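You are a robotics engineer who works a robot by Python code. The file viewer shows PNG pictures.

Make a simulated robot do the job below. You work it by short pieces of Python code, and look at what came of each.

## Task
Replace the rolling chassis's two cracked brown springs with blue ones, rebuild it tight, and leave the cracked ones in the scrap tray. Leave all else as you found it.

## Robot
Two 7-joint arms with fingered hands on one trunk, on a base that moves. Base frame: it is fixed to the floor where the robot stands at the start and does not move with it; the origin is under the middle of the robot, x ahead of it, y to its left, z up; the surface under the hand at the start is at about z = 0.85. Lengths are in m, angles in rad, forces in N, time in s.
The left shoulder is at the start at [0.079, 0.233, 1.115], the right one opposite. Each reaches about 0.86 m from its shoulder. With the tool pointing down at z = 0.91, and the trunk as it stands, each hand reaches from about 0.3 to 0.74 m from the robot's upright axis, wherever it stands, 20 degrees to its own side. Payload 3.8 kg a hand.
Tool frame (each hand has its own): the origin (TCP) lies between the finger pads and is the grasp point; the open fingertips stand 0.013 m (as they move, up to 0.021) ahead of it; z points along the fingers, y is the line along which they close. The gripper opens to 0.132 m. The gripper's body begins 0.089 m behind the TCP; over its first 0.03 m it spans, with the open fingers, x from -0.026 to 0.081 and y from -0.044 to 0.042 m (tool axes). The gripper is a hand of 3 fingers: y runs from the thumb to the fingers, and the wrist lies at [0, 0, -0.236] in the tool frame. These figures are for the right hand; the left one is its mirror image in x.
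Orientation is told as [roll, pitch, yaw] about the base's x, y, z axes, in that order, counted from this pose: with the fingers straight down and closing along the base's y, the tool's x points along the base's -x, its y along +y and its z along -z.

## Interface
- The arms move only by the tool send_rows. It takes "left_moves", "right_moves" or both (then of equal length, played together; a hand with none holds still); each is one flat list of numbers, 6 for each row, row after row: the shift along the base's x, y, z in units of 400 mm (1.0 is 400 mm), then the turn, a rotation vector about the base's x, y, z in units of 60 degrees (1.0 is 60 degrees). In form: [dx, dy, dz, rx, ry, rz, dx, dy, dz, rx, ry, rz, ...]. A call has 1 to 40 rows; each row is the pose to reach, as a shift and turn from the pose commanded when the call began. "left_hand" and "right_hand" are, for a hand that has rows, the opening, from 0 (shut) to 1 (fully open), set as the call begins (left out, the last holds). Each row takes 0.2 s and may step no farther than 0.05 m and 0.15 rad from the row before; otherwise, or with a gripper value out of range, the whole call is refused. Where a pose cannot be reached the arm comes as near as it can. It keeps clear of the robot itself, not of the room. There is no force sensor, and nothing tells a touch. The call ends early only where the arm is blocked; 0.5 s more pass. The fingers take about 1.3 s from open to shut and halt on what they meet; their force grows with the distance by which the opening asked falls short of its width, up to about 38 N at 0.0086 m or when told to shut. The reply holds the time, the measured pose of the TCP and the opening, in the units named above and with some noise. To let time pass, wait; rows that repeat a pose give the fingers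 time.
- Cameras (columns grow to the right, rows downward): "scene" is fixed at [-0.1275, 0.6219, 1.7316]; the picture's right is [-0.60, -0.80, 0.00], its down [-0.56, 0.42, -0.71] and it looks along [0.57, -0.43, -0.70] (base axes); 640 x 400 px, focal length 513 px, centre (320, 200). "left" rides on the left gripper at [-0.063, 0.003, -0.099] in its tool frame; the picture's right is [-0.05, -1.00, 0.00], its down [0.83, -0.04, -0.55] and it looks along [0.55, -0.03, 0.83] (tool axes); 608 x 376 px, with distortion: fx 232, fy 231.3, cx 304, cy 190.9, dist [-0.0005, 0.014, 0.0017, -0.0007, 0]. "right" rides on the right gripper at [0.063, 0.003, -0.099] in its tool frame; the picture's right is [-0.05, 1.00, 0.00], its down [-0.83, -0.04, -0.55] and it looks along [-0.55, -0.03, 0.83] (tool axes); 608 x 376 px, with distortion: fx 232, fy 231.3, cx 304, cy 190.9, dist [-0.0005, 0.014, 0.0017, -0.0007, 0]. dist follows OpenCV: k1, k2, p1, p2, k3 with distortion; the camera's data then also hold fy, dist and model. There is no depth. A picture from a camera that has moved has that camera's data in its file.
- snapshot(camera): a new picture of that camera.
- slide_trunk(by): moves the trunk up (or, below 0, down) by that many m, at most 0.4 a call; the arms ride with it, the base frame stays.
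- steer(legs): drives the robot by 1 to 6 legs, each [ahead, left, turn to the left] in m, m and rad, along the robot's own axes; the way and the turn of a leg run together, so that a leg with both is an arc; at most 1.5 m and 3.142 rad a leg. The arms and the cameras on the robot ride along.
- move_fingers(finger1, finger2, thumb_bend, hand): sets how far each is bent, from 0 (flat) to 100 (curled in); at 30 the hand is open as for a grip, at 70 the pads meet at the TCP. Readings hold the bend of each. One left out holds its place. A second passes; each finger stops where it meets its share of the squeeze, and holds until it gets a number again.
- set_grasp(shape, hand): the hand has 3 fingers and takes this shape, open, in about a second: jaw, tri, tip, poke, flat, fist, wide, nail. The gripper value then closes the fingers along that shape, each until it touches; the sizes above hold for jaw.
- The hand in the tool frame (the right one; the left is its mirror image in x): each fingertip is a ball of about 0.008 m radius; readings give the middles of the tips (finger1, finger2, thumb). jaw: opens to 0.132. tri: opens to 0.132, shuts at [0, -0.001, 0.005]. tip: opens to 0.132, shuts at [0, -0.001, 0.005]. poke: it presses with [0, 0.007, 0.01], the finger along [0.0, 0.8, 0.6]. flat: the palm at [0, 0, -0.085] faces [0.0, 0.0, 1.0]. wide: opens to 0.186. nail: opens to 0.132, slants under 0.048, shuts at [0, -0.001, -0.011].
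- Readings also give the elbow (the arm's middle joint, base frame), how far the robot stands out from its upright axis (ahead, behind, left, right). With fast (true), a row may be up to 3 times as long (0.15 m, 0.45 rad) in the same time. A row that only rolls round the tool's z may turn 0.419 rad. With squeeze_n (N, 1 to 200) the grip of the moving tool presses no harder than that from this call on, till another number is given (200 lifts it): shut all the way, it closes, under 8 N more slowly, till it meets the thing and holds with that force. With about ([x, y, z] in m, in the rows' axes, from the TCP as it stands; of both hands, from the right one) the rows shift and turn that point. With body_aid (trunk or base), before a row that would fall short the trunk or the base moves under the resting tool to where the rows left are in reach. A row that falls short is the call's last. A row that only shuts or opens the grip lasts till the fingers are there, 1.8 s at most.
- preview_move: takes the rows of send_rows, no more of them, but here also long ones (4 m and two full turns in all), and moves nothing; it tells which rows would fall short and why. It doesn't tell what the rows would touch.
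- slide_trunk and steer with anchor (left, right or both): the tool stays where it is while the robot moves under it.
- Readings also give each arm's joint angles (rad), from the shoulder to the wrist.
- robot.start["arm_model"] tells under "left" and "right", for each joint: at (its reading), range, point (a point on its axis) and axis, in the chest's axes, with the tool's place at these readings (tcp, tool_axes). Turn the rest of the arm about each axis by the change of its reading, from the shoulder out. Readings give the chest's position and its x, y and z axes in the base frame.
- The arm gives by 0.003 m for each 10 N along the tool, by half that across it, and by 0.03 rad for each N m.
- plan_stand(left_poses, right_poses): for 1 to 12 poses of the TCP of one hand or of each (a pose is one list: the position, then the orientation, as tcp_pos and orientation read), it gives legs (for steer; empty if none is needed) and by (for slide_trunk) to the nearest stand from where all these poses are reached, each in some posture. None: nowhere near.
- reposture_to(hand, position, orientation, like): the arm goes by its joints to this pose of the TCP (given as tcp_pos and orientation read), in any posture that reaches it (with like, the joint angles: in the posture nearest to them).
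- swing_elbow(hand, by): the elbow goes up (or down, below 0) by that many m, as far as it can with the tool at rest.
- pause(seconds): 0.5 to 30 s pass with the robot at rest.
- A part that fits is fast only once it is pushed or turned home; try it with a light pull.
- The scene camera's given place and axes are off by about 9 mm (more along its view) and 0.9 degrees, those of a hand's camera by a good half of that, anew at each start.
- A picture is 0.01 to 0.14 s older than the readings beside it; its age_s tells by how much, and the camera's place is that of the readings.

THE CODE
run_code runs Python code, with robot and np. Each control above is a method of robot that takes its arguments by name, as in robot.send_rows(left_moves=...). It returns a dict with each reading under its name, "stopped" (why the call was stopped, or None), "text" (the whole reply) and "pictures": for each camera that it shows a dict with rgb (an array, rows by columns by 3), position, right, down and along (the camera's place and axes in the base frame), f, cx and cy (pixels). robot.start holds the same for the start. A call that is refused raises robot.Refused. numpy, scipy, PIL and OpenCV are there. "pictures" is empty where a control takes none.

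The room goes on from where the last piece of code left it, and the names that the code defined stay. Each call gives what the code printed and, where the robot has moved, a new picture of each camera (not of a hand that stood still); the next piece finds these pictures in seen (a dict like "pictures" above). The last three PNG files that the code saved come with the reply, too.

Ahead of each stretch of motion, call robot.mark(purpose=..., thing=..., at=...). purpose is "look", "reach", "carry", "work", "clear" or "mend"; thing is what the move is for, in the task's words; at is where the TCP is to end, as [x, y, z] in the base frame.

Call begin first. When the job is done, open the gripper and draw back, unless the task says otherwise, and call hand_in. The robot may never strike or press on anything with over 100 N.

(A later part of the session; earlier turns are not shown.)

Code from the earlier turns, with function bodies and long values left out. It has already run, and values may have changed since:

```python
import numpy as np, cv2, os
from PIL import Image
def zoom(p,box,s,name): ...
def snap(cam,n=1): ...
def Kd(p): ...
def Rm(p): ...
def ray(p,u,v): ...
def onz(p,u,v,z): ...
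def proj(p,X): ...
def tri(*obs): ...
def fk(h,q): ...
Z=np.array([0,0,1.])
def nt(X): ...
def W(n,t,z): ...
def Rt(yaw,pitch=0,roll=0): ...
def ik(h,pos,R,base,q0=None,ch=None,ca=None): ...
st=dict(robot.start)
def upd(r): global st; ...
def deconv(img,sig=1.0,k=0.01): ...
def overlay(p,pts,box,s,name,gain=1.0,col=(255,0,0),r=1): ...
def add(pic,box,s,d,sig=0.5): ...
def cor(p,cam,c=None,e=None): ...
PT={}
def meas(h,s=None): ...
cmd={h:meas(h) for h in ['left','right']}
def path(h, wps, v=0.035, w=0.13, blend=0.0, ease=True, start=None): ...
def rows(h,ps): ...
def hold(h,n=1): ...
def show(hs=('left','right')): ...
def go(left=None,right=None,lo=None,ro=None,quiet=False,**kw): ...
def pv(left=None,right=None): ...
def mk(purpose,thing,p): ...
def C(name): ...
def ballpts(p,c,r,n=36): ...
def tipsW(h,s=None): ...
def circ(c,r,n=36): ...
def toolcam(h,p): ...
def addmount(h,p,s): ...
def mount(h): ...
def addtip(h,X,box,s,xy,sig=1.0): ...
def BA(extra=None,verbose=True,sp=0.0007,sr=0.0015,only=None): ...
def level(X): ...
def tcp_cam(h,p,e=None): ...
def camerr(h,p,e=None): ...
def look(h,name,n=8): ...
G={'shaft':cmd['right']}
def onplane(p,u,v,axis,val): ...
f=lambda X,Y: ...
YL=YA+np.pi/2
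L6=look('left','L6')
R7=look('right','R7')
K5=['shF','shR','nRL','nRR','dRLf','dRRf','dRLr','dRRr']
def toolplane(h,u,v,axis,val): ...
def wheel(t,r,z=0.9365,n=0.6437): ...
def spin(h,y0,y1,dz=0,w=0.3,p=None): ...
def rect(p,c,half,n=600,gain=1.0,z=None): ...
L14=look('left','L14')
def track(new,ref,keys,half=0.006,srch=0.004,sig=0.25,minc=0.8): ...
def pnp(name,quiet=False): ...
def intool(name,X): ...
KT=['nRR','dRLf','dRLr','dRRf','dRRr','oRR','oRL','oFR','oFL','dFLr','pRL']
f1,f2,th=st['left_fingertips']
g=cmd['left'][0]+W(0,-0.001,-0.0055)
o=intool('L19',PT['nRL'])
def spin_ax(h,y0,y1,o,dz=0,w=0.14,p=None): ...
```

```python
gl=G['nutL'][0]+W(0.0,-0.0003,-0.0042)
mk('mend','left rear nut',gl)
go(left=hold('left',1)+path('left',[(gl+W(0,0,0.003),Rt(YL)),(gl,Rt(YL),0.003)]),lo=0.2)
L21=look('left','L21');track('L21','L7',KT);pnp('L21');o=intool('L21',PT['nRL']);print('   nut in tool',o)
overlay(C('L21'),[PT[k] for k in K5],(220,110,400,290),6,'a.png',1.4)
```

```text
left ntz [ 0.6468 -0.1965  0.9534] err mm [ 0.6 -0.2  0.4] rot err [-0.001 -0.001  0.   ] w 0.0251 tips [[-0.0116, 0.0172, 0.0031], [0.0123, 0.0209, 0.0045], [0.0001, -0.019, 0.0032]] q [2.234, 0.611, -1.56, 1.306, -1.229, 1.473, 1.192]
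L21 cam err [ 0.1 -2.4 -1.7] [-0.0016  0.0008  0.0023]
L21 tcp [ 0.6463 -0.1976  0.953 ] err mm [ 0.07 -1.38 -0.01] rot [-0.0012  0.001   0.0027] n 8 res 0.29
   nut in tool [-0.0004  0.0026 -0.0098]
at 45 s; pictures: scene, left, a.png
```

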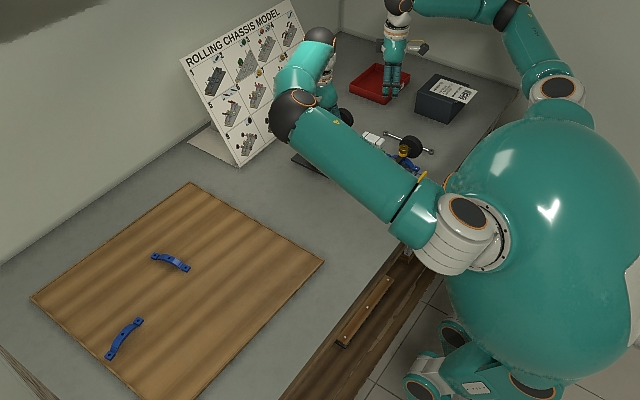

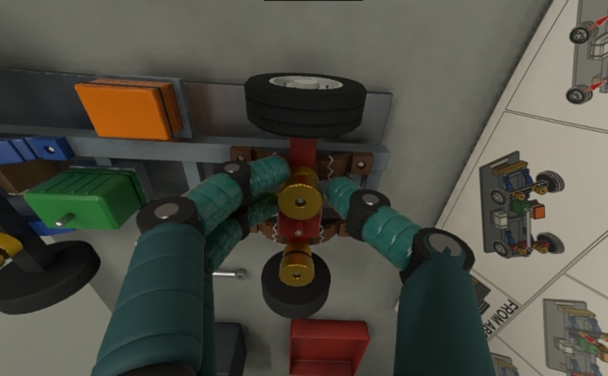

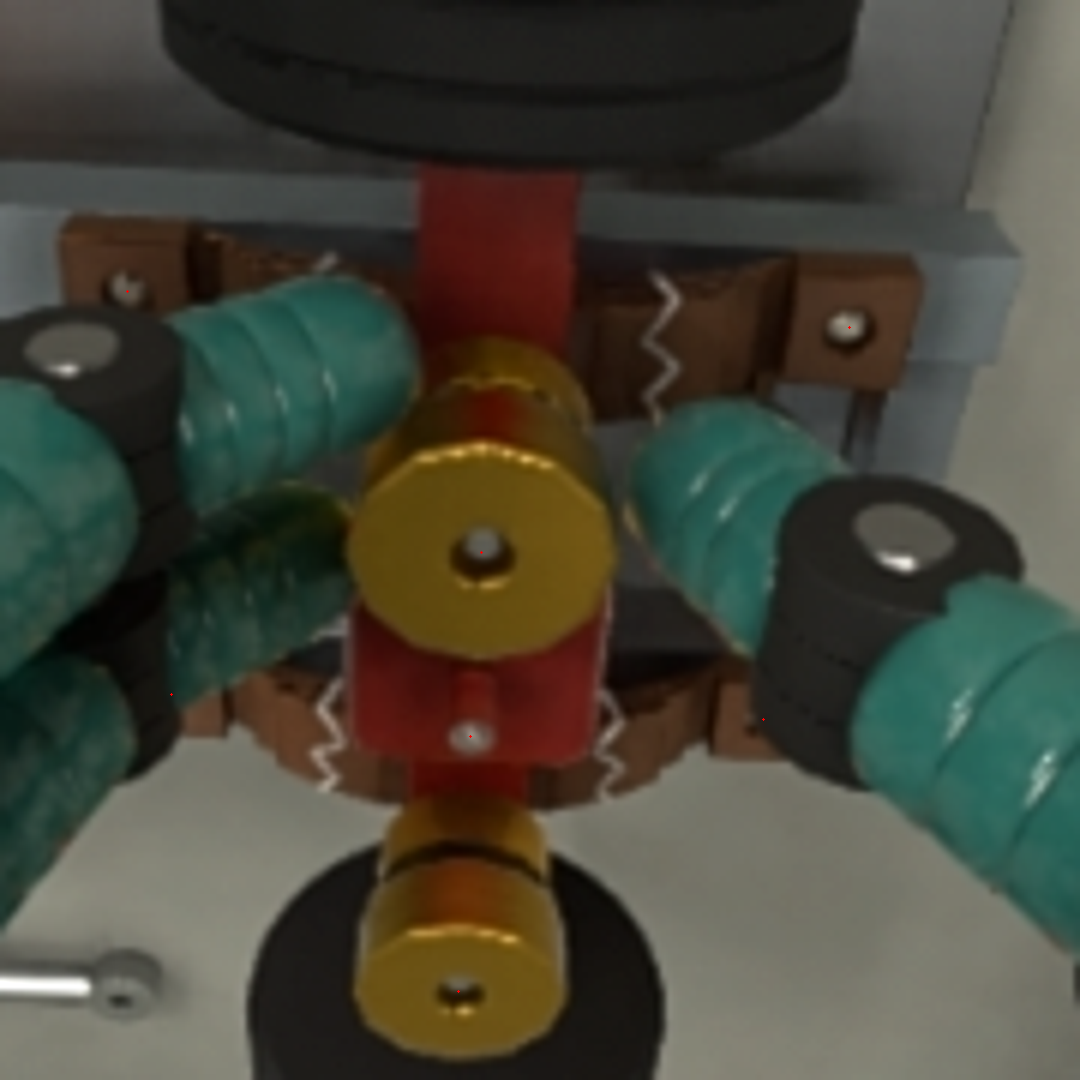

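```python
g=cmd['left'][0]+W(-0.0003,-0.0003,-0.0015)
go(left=[(g,Rt(YL))]*4,lo=0.03)
L22=look('left','L22');track('L22','L7',KT);pnp('L22');print('   nut in tool',intool('L22',PT['nRL']))
G['nutL_low']=cmd['left']
overlay(C('L22'),[PT[k] for k in K5],(220,110,400,290),6,'a.png',1.4)
g=g+W(0,0,0.008);mk('work','left rear nut',g)
go(left=path('left',[(g,None,0.0027)]))
L23=look('left','L23');track('L23','L7',KT);pnp('L23');print('   nut in tool',intool('L23',PT['nRL']))
overlay(C('L23'),[PT[k] for k in K5],(220,110,400,290),6,'b.png',1.4)
```

```text
left ntz [ 0.6479 -0.1961  0.9515] err mm [ 1.9  0.5 -0. ] rot err [-0.001  0.001  0.003] w 0.0156 tips [[-0.0122, 0.0121, 0.0029], [0.0124, 0.0155, 0.0023], [-0.0002, -0.0109, 0.0011]] q [2.231, 0.611, -1.562, 1.302, -1.229, 1.473, 1.19]
L22 cam err [ 2.2  0.5 -2. ] [-0.0001  0.0056  0.0061]
L22 tcp [ 0.6472 -0.1962  0.9499] err mm [ 1.28  0.4  -1.65] rot [0.0002 0.005  0.0061] n 8 res 0.53
   nut in tool [ 0.001   0.0036 -0.0129]
left ntz [ 0.6473 -0.195   0.9512] err mm [ 1.4  1.6 -8.3] rot err [0.001 0.008 0.004] w 0.0149 tips [[-0.0118, 0.0123, 0.0037], [0.0121, 0.0152, 0.0043], [-0.0002, -0.0109, 0.0011]] q [2.232, 0.609, -1.562, 1.297, -1.223, 1.48, 1.189]
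L23 cam err [ 1.5  0.1 -8.5] [0.001  0.0109 0.007 ]
L23 tcp [ 0.6476 -0.1961  0.9504] err mm [ 1.62  0.42 -9.1 ] rot [0.002  0.0104 0.0075] n 8 res 0.48
   nut in tool [ 0.001   0.004  -0.0123]
at 47 s; pictures: scene, left, a.png, b.png
```

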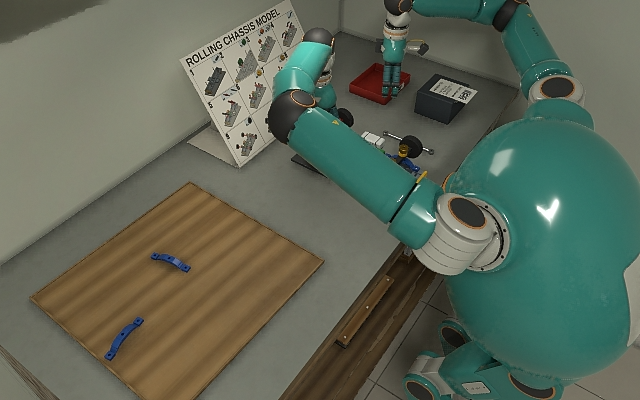

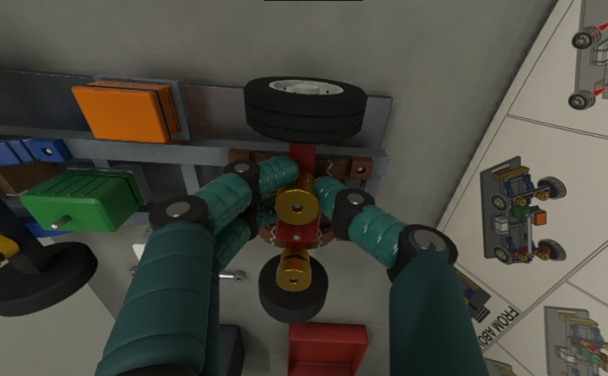

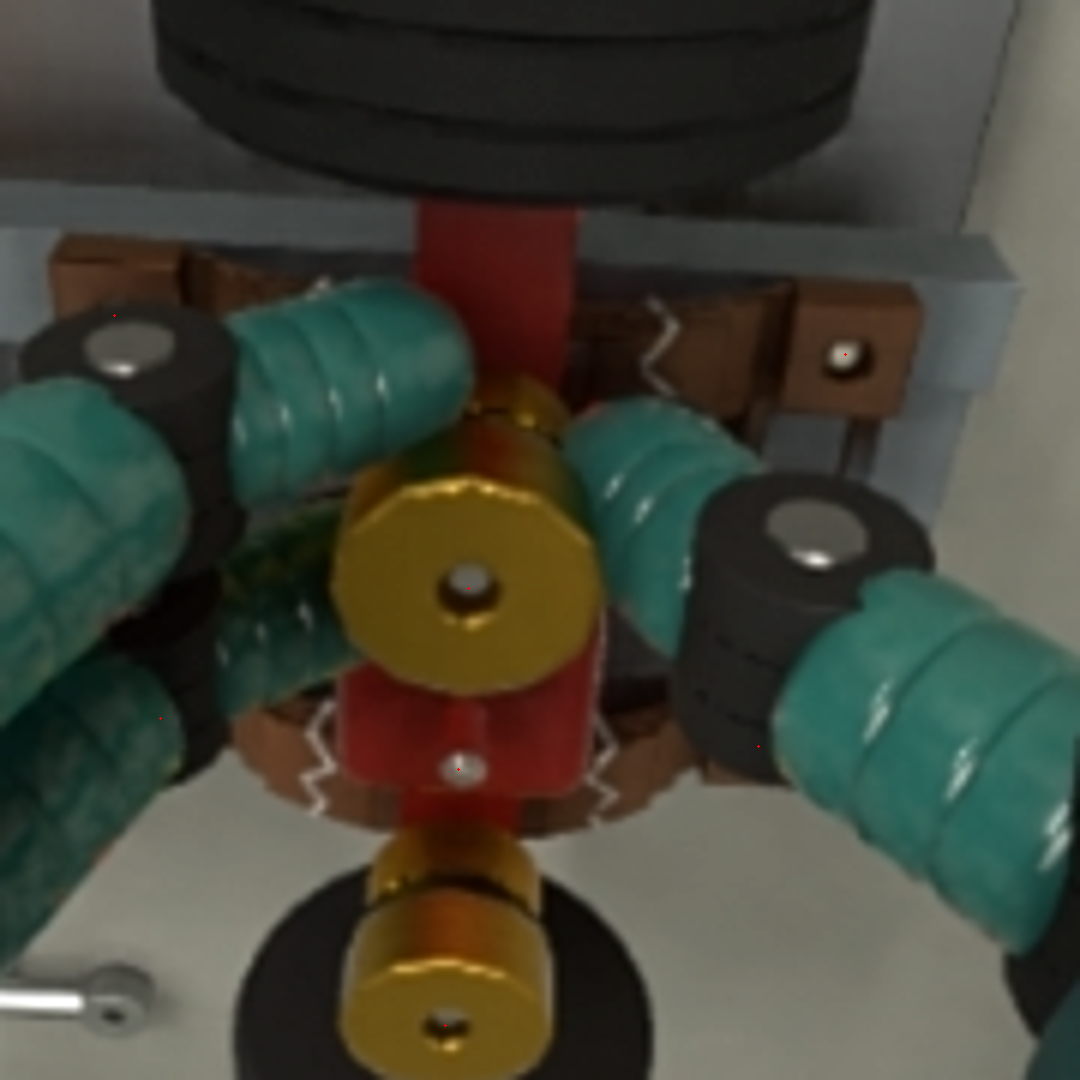

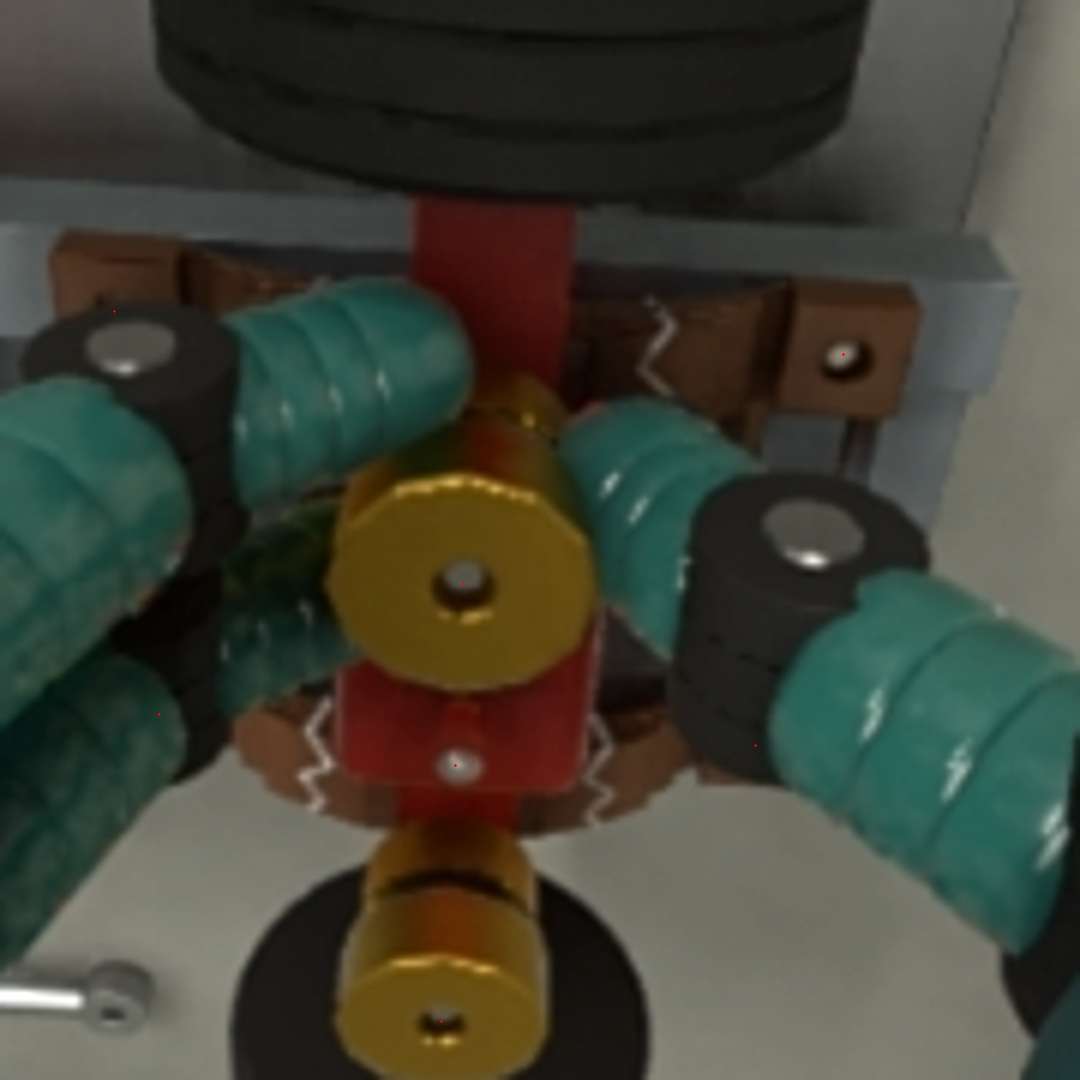

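```python
g=cmd['left'][0]+W(0,0,0.004)
go(left=path('left',[(g,None,0.0021)]))
L24=look('left','L24');track('L24','L7',KT);pnp('L24');print('   nut in tool',intool('L24',PT['nRL']))
overlay(C('L24'),[PT[k] for k in K5],(220,110,400,290),6,'b.png',1.4)
```

```text
left ntz [ 0.6486 -0.1954  0.9533] err mm [  2.7   1.2 -10.2] rot err [0.005 0.008 0.005] w 0.014 tips [[-0.0118, 0.0123, 0.0037], [0.0121, 0.0152, 0.0043], [-0.0002, -0.0109, 0.0011]] q [2.236, 0.609, -1.56, 1.297, -1.223, 1.485, 1.19]
L24 cam err [  1.4   0.9 -10.5] [0.0046 0.0101 0.0063]
L24 tcp [ 0.6477 -0.1959  0.9514] err mm [  1.79   0.64 -12.18] rot [0.0056 0.0131 0.0092] n 8 res 0.6
   nut in tool [ 0.0012  0.0042 -0.0114]
at 48 s; pictures: scene, b.png
```

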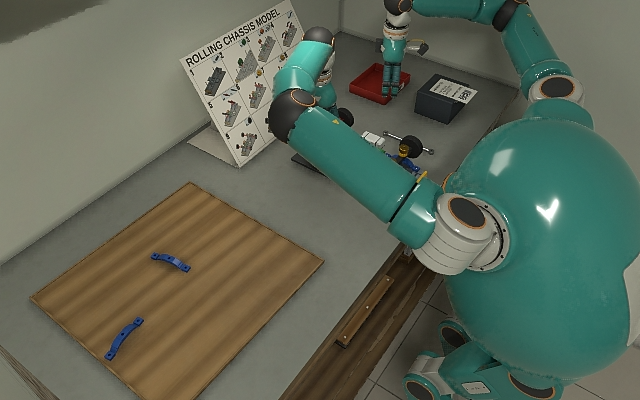

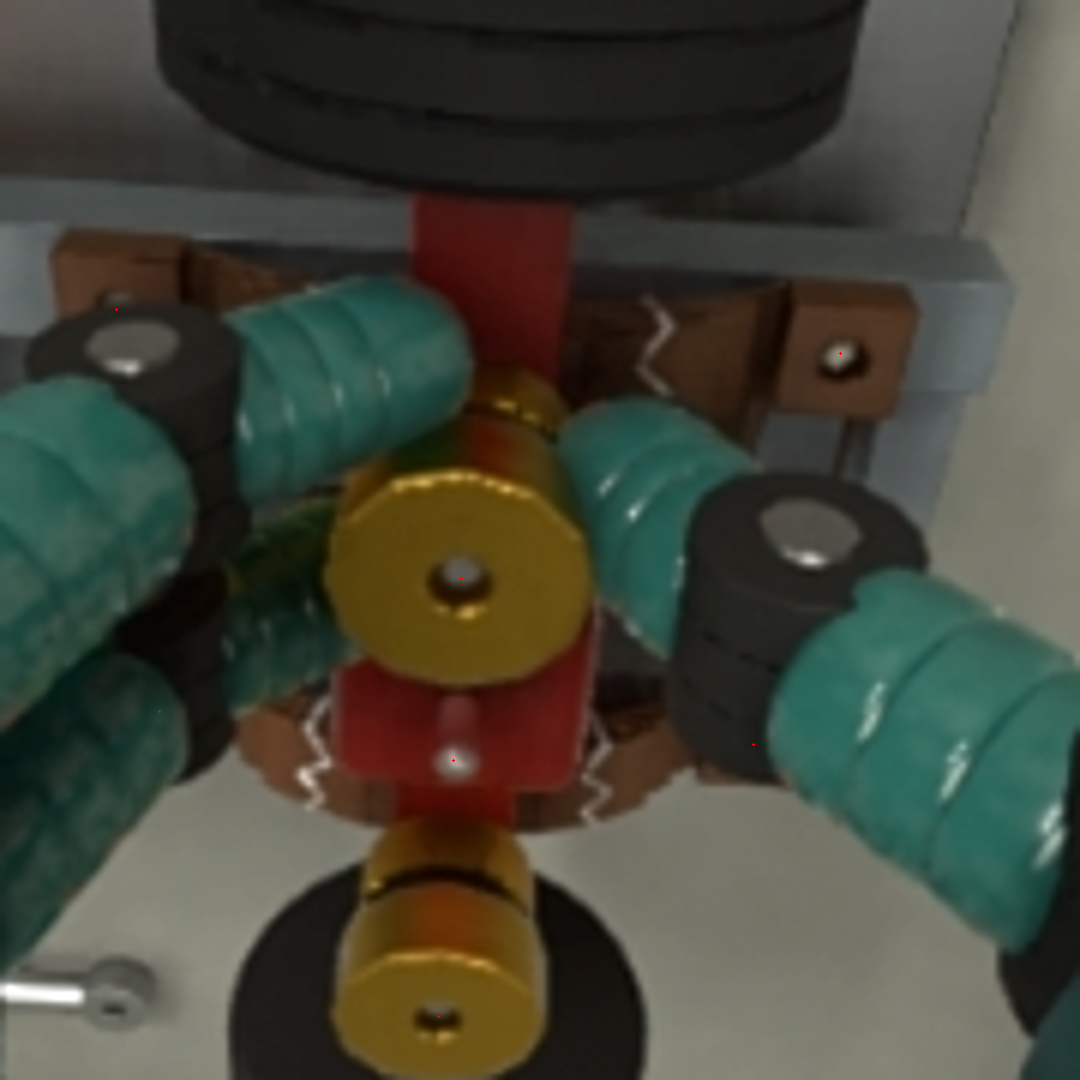

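```python
g=G['nutL_low'][0]+W(0,0,0.001)
mk('clear','left rear nut',g)
go(left=path('left',[(g,None,0.004)]))
L25=look('left','L25',16)
Image.fromarray(np.clip(np.hstack([L6['rgb'][:,380:],L25['rgb'][:,380:]])*1.4,0,255).astype(np.uint8)).resize((456*3,376*3),Image.LANCZOS).save('a.png')
```

```text
left ntz [ 0.6483 -0.1946  0.9491] err mm [ 2.4  2.  -3.4] rot err [0.001 0.005 0.004] w 0.0142 tips [[-0.0118, 0.0123, 0.0037], [0.0121, 0.0143, 0.0038], [-0.0002, -0.0109, 0.0011]] q [2.229, 0.609, -1.56, 1.299, -1.229, 1.478, 1.192]
L25 cam err [ 1.3  1.  -2.2] [0.0014 0.0068 0.0083]
at 48 s; pictures: scene, a.png
```

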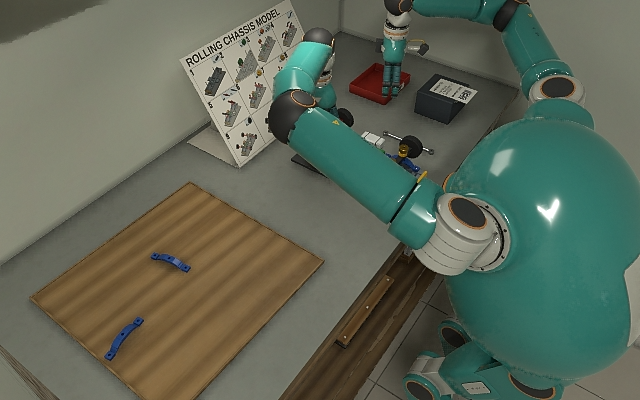

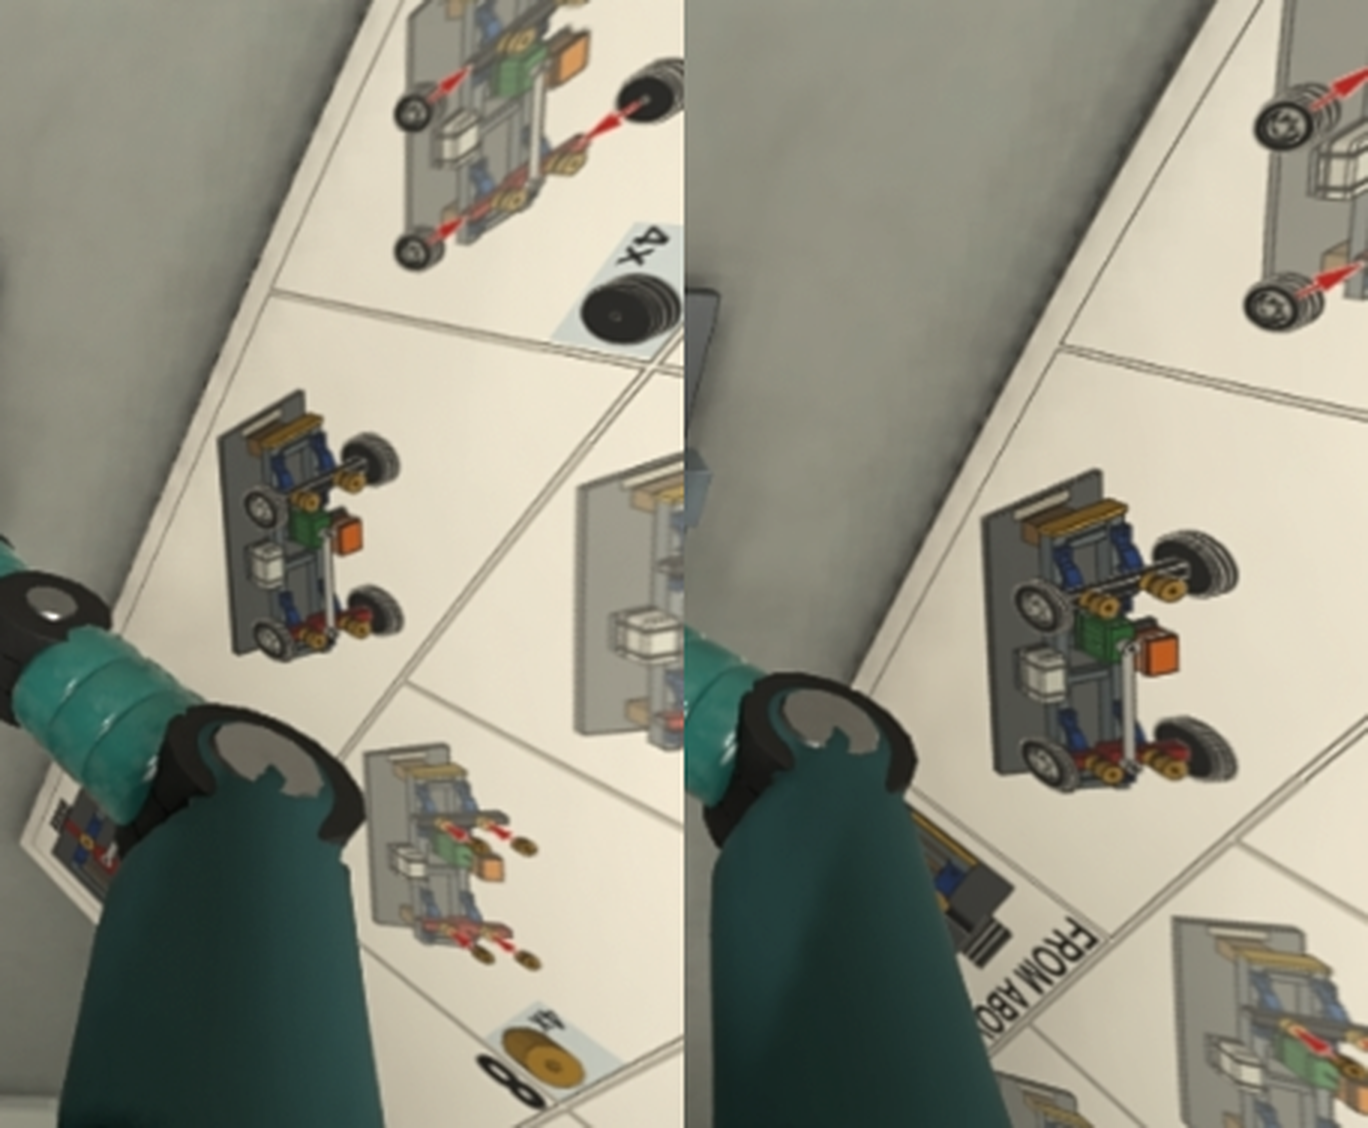

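```python
gl=G['nutL'][0]+W(0.0,-0.0003,0.004)
mk('mend','left rear nut',gl)
go(left=hold('left',2)+path('left',[(gl,Rt(YL),0.004)]),lo=0.21,quiet=True)
go(left=hold('left',1),lo=0.03)
L26=look('left','L26');track('L26','L7',KT);pnp('L26');print('   nut in tool',intool('L26',PT['nRL']))
mk('work','left rear nut',gl)
go(left=spin_ax('left',YL,YL-0.26,[0.0,0.0025],w=0.065))
L27=look('left','L27');track('L27','L7',KT);pnp('L27');print('   nut in tool',intool('L27',PT['nRL']))
overlay(C('L27'),[PT[k] for k in K5],(220,110,400,290),6,'b.png',1.4)
Image.fromarray(np.hstack([rect(C(k),PT['nRL'],0.013,500,2.0) for k in ('L15','L26','L27')])).save('a.png')
```

```text
left ntz [ 0.647  -0.1976  0.9593] err mm [ 0.8 -1.3 -1.9] rot err [-0.002  0.001  0.001] w 0.0152 tips [[-0.0121, 0.014, 0.0041], [0.012, 0.014, 0.0049], [0.0007, -0.0145, 0.0034]] q [2.243, 0.613, -1.553, 1.299, -1.222, 1.489, 1.19]
L26 cam err [ 0.8 -2.3 -1.2] [-0.0011  0.0014  0.004 ]
L26 tcp [ 0.6463 -0.1981  0.9597] err mm [ 0.12 -1.88 -1.55] rot [-0.0011  0.0025  0.0043] n 8 res 0.17
   nut in tool [-0.0009  0.0026 -0.0031]
left ntz [ 0.6461 -0.1995  0.9601] err mm [-0.1 -2.6 -1.1] rot err [-0.002  0.005  0.01 ] w 0.0147 tips [[-0.0121, 0.0157, 0.0052], [0.0125, 0.0111, 0.0038], [0.0007, -0.0145, 0.0034]] q [2.227, 0.607, -1.525, 1.293, -1.239, 1.506, 0.944]
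L27 cam err [-1.3 -2.9 -1.7] [-0.0021  0.0066  0.0126]
L27 tcp [ 0.6452 -0.1998  0.9599] err mm [-0.94 -2.86 -1.35] rot [-0.003   0.0065  0.0126] n 8 res 0.54
   nut in tool [-0.0021  0.0021 -0.0029]
at 53 s; pictures: scene, left, b.png, a.png
```

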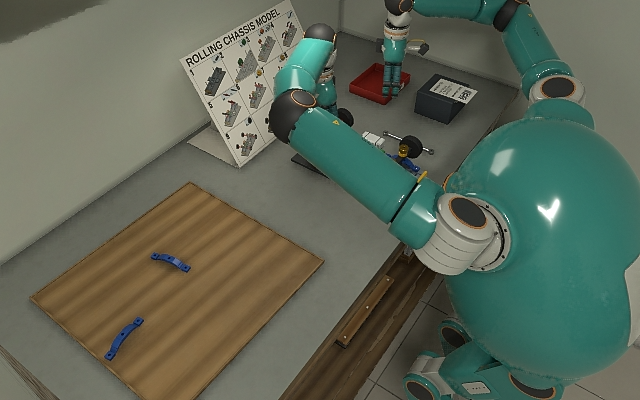

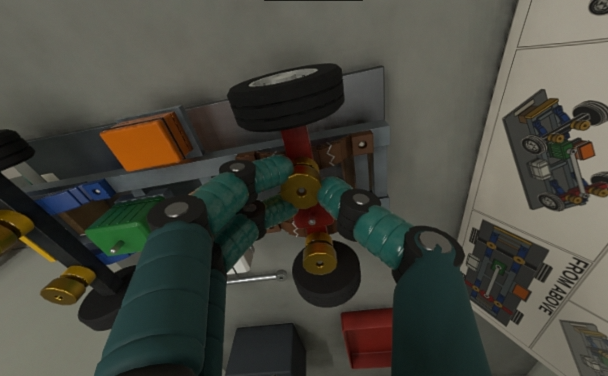

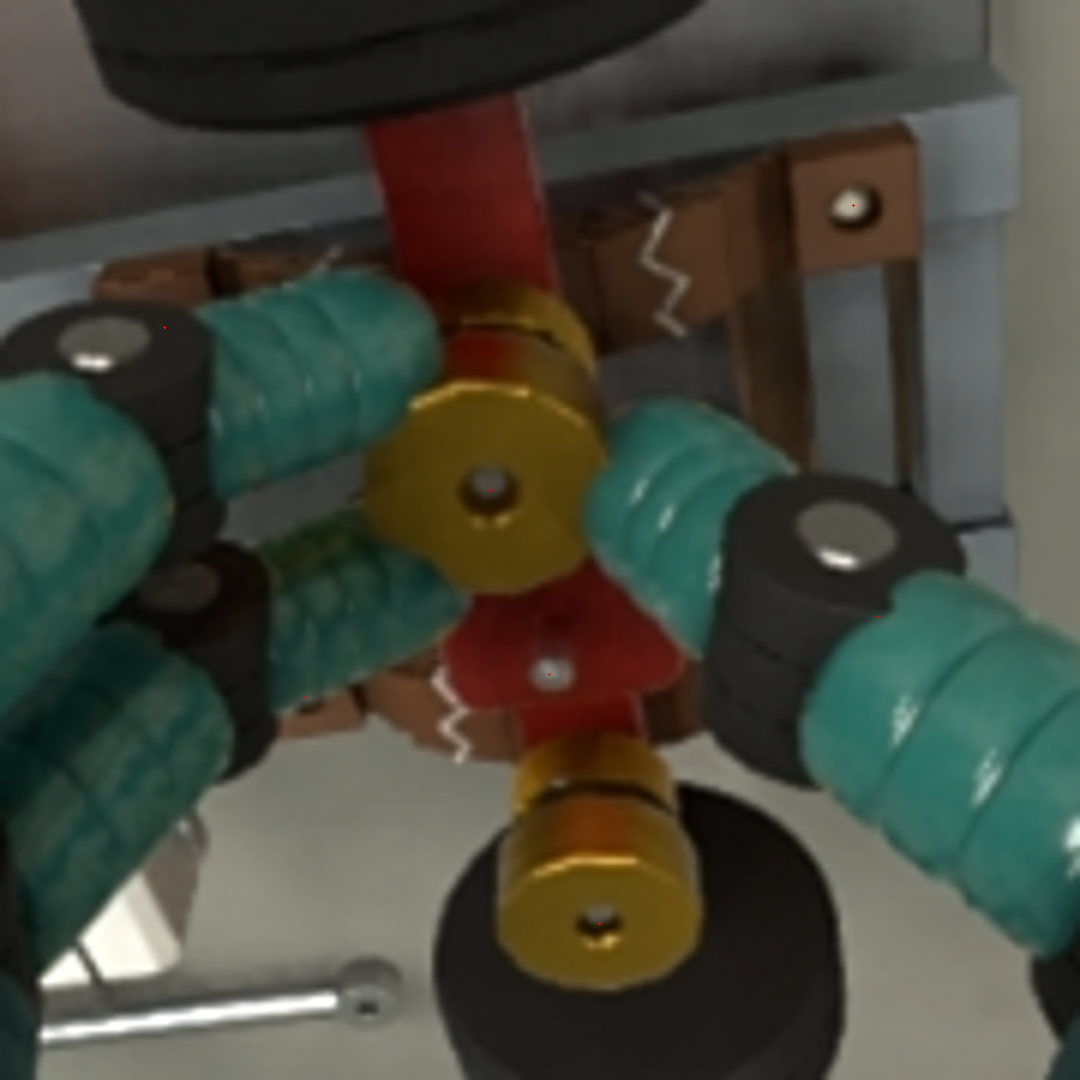

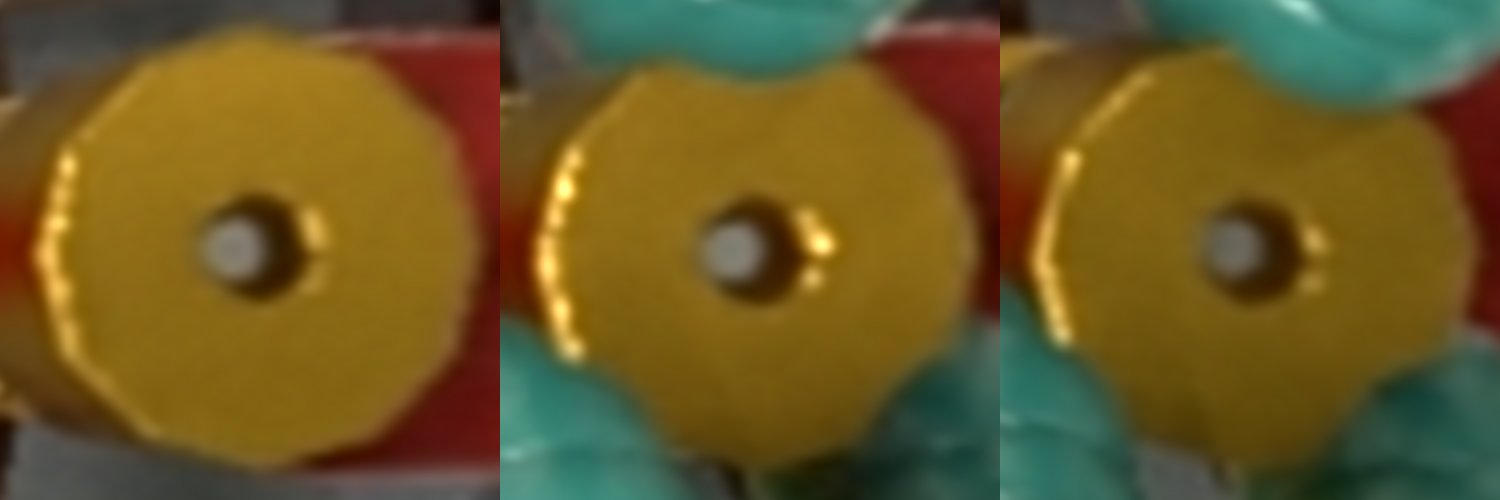

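```python
gl=G['nutL_low'][0]+W(0.0,-0.0007,0.0008)
mk('mend','left rear nut',gl)
go(left=hold('left',1)+path('left',[(gl+W(0,0,0.005),Rt(YL)),(gl,Rt(YL),0.003)]),lo=0.21,quiet=True)
go(left=hold('left',1),lo=0.04)
L28=look('left','L28');track('L28','L7',KT);pnp('L28');print('   nut in tool',intool('L28',PT['nRL']))
overlay(C('L28'),[PT[k] for k in K5],(220,110,400,290),6,'a.png',1.4)
G['nutL_low']=cmd['left']
g=gl+W(0,0,0.0155);mk('work','left rear nut',g)
go(left=path('left',[(gl+W(0,0,0.008),None,0.004),(g,None,0.0015)]))
L29=look('left','L29');track('L29','L7',KT);pnp('L29');print('   nut in tool',intool('L29',PT['nRL']))
overlay(C('L29'),[PT[k] for k in K5],(220,110,400,290),6,'b.png',1.4)
```

```text
left ntz [ 0.6466 -0.195   0.951 ] err mm [ 0.7  2.3 -1.3] rot err [ 0.005  0.005 -0.002] w 0.0185 tips [[-0.0119, 0.0121, 0.0037], [0.0124, 0.0137, 0.0027], [-0.0005, -0.0116, -0.0002]] q [2.224, 0.606, -1.553, 1.297, -1.237, 1.485, 1.189]
L28 cam err [ 0.1  1.1 -3.3] [ 0.0054  0.0066 -0.0015]
L28 tcp [ 0.6468 -0.1965  0.9496] err mm [ 0.88  0.76 -2.78] rot [0.0054 0.006  0.002 ] n 8 res 0.38
   nut in tool [ 0.0006  0.0032 -0.0132]
left ntz [ 0.6509 -0.1976  0.9684] err mm [ 4.9 -0.4  0.6] rot err [ 0.008 -0.005 -0.003] w 0.0066 tips [[-0.0112, -0.0104, -0.0068], [0.0122, 0.0187, 0.007], [0.0002, -0.0017, -0.0013]] q [2.251, 0.606, -1.539, 1.281, -1.229, 1.511, 1.183]
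L29 cam err [ 2.  -2.3  9.1] [ 0.0036 -0.0055 -0.0019]
Traceback (most recent call last):
  File "code37", line 11, in <module>
    L29=look('left','L29');track('L29','L7',KT);pnp('L29');print('   nut in tool',intool('L29',PT['nRL']))
                                                ~~~^^^^^^^
  File "code28", line 19, in pnp
    s=least_squares(f,np.zeros(6),x_scale=0.001,loss='soft_l1');PE[name]=s.x
  File "code28", line 18, in <lambda>
    f=lambda e:np.r_[((proj(cor(p,h,None,e),X)-o[:,:2])/o[:,2:]).ravel(),e/np.r_[[.0007]*3,[.0015]*3]]
                       ~~~~^^^^^^^^^^^^^^^^^^^
  File "code2", line 20, in proj
    K,d=Kd(p); X=np.atleast_2d(np.array(X,float)); Xc=(X-p['position'])@Rm(p).T
                                                       ~^~~~~~~~~~~~~~
ValueError: operands could not be broadcast together with shapes (1,0) (3,)
at 59 s; pictures: scene, left, a.png
```

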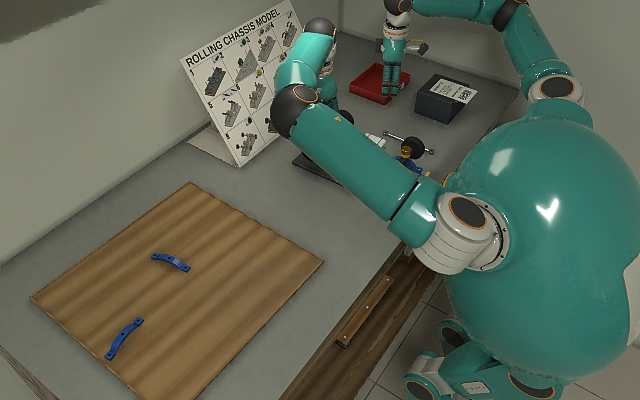

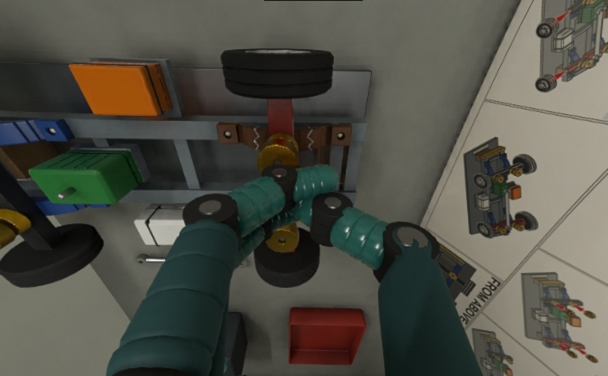

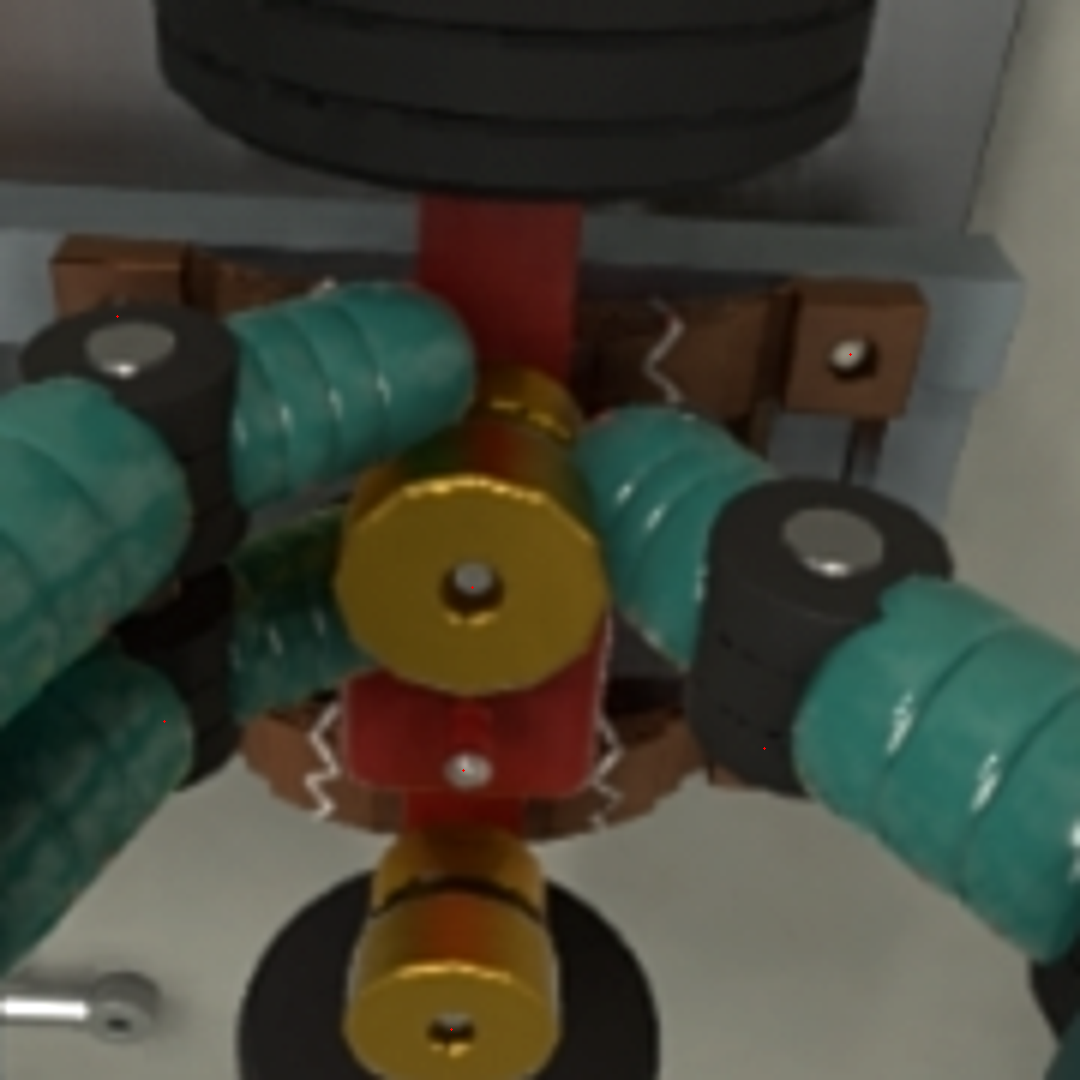

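```python
L30=look('left','L30');R30=look('right','R30');S30=snap('scene',8)
print(L29['position'],L30['position'],L14['position'])
Image.fromarray(np.clip(np.vstack([L14['rgb'],L30['rgb']])*1.3,0,255).astype(np.uint8)).resize((608*2,752*2),Image.LANCZOS).save('a.png')
Image.fromarray(np.vstack([R7['rgb'],R30['rgb']])).resize((608*2,752*2),Image.LANCZOS).save('b.png')
overlay(C('L30'),[PT[k] for k in K5],(200,90,400,290),6,'c.png',1.4)
```

```text
L30 cam err [ 2.  -2.3  9.1] [ 0.0036 -0.0055 -0.0019]
R30 cam err [-0.3 -0.6  0.9] [0.0004 0.0048 0.0009]
[0.656  0.0573 1.076 ] [0.656  0.0573 1.076 ] [0.6558 0.0574 1.0692]
at 59 s; pictures: a.png, b.png, c.png
```

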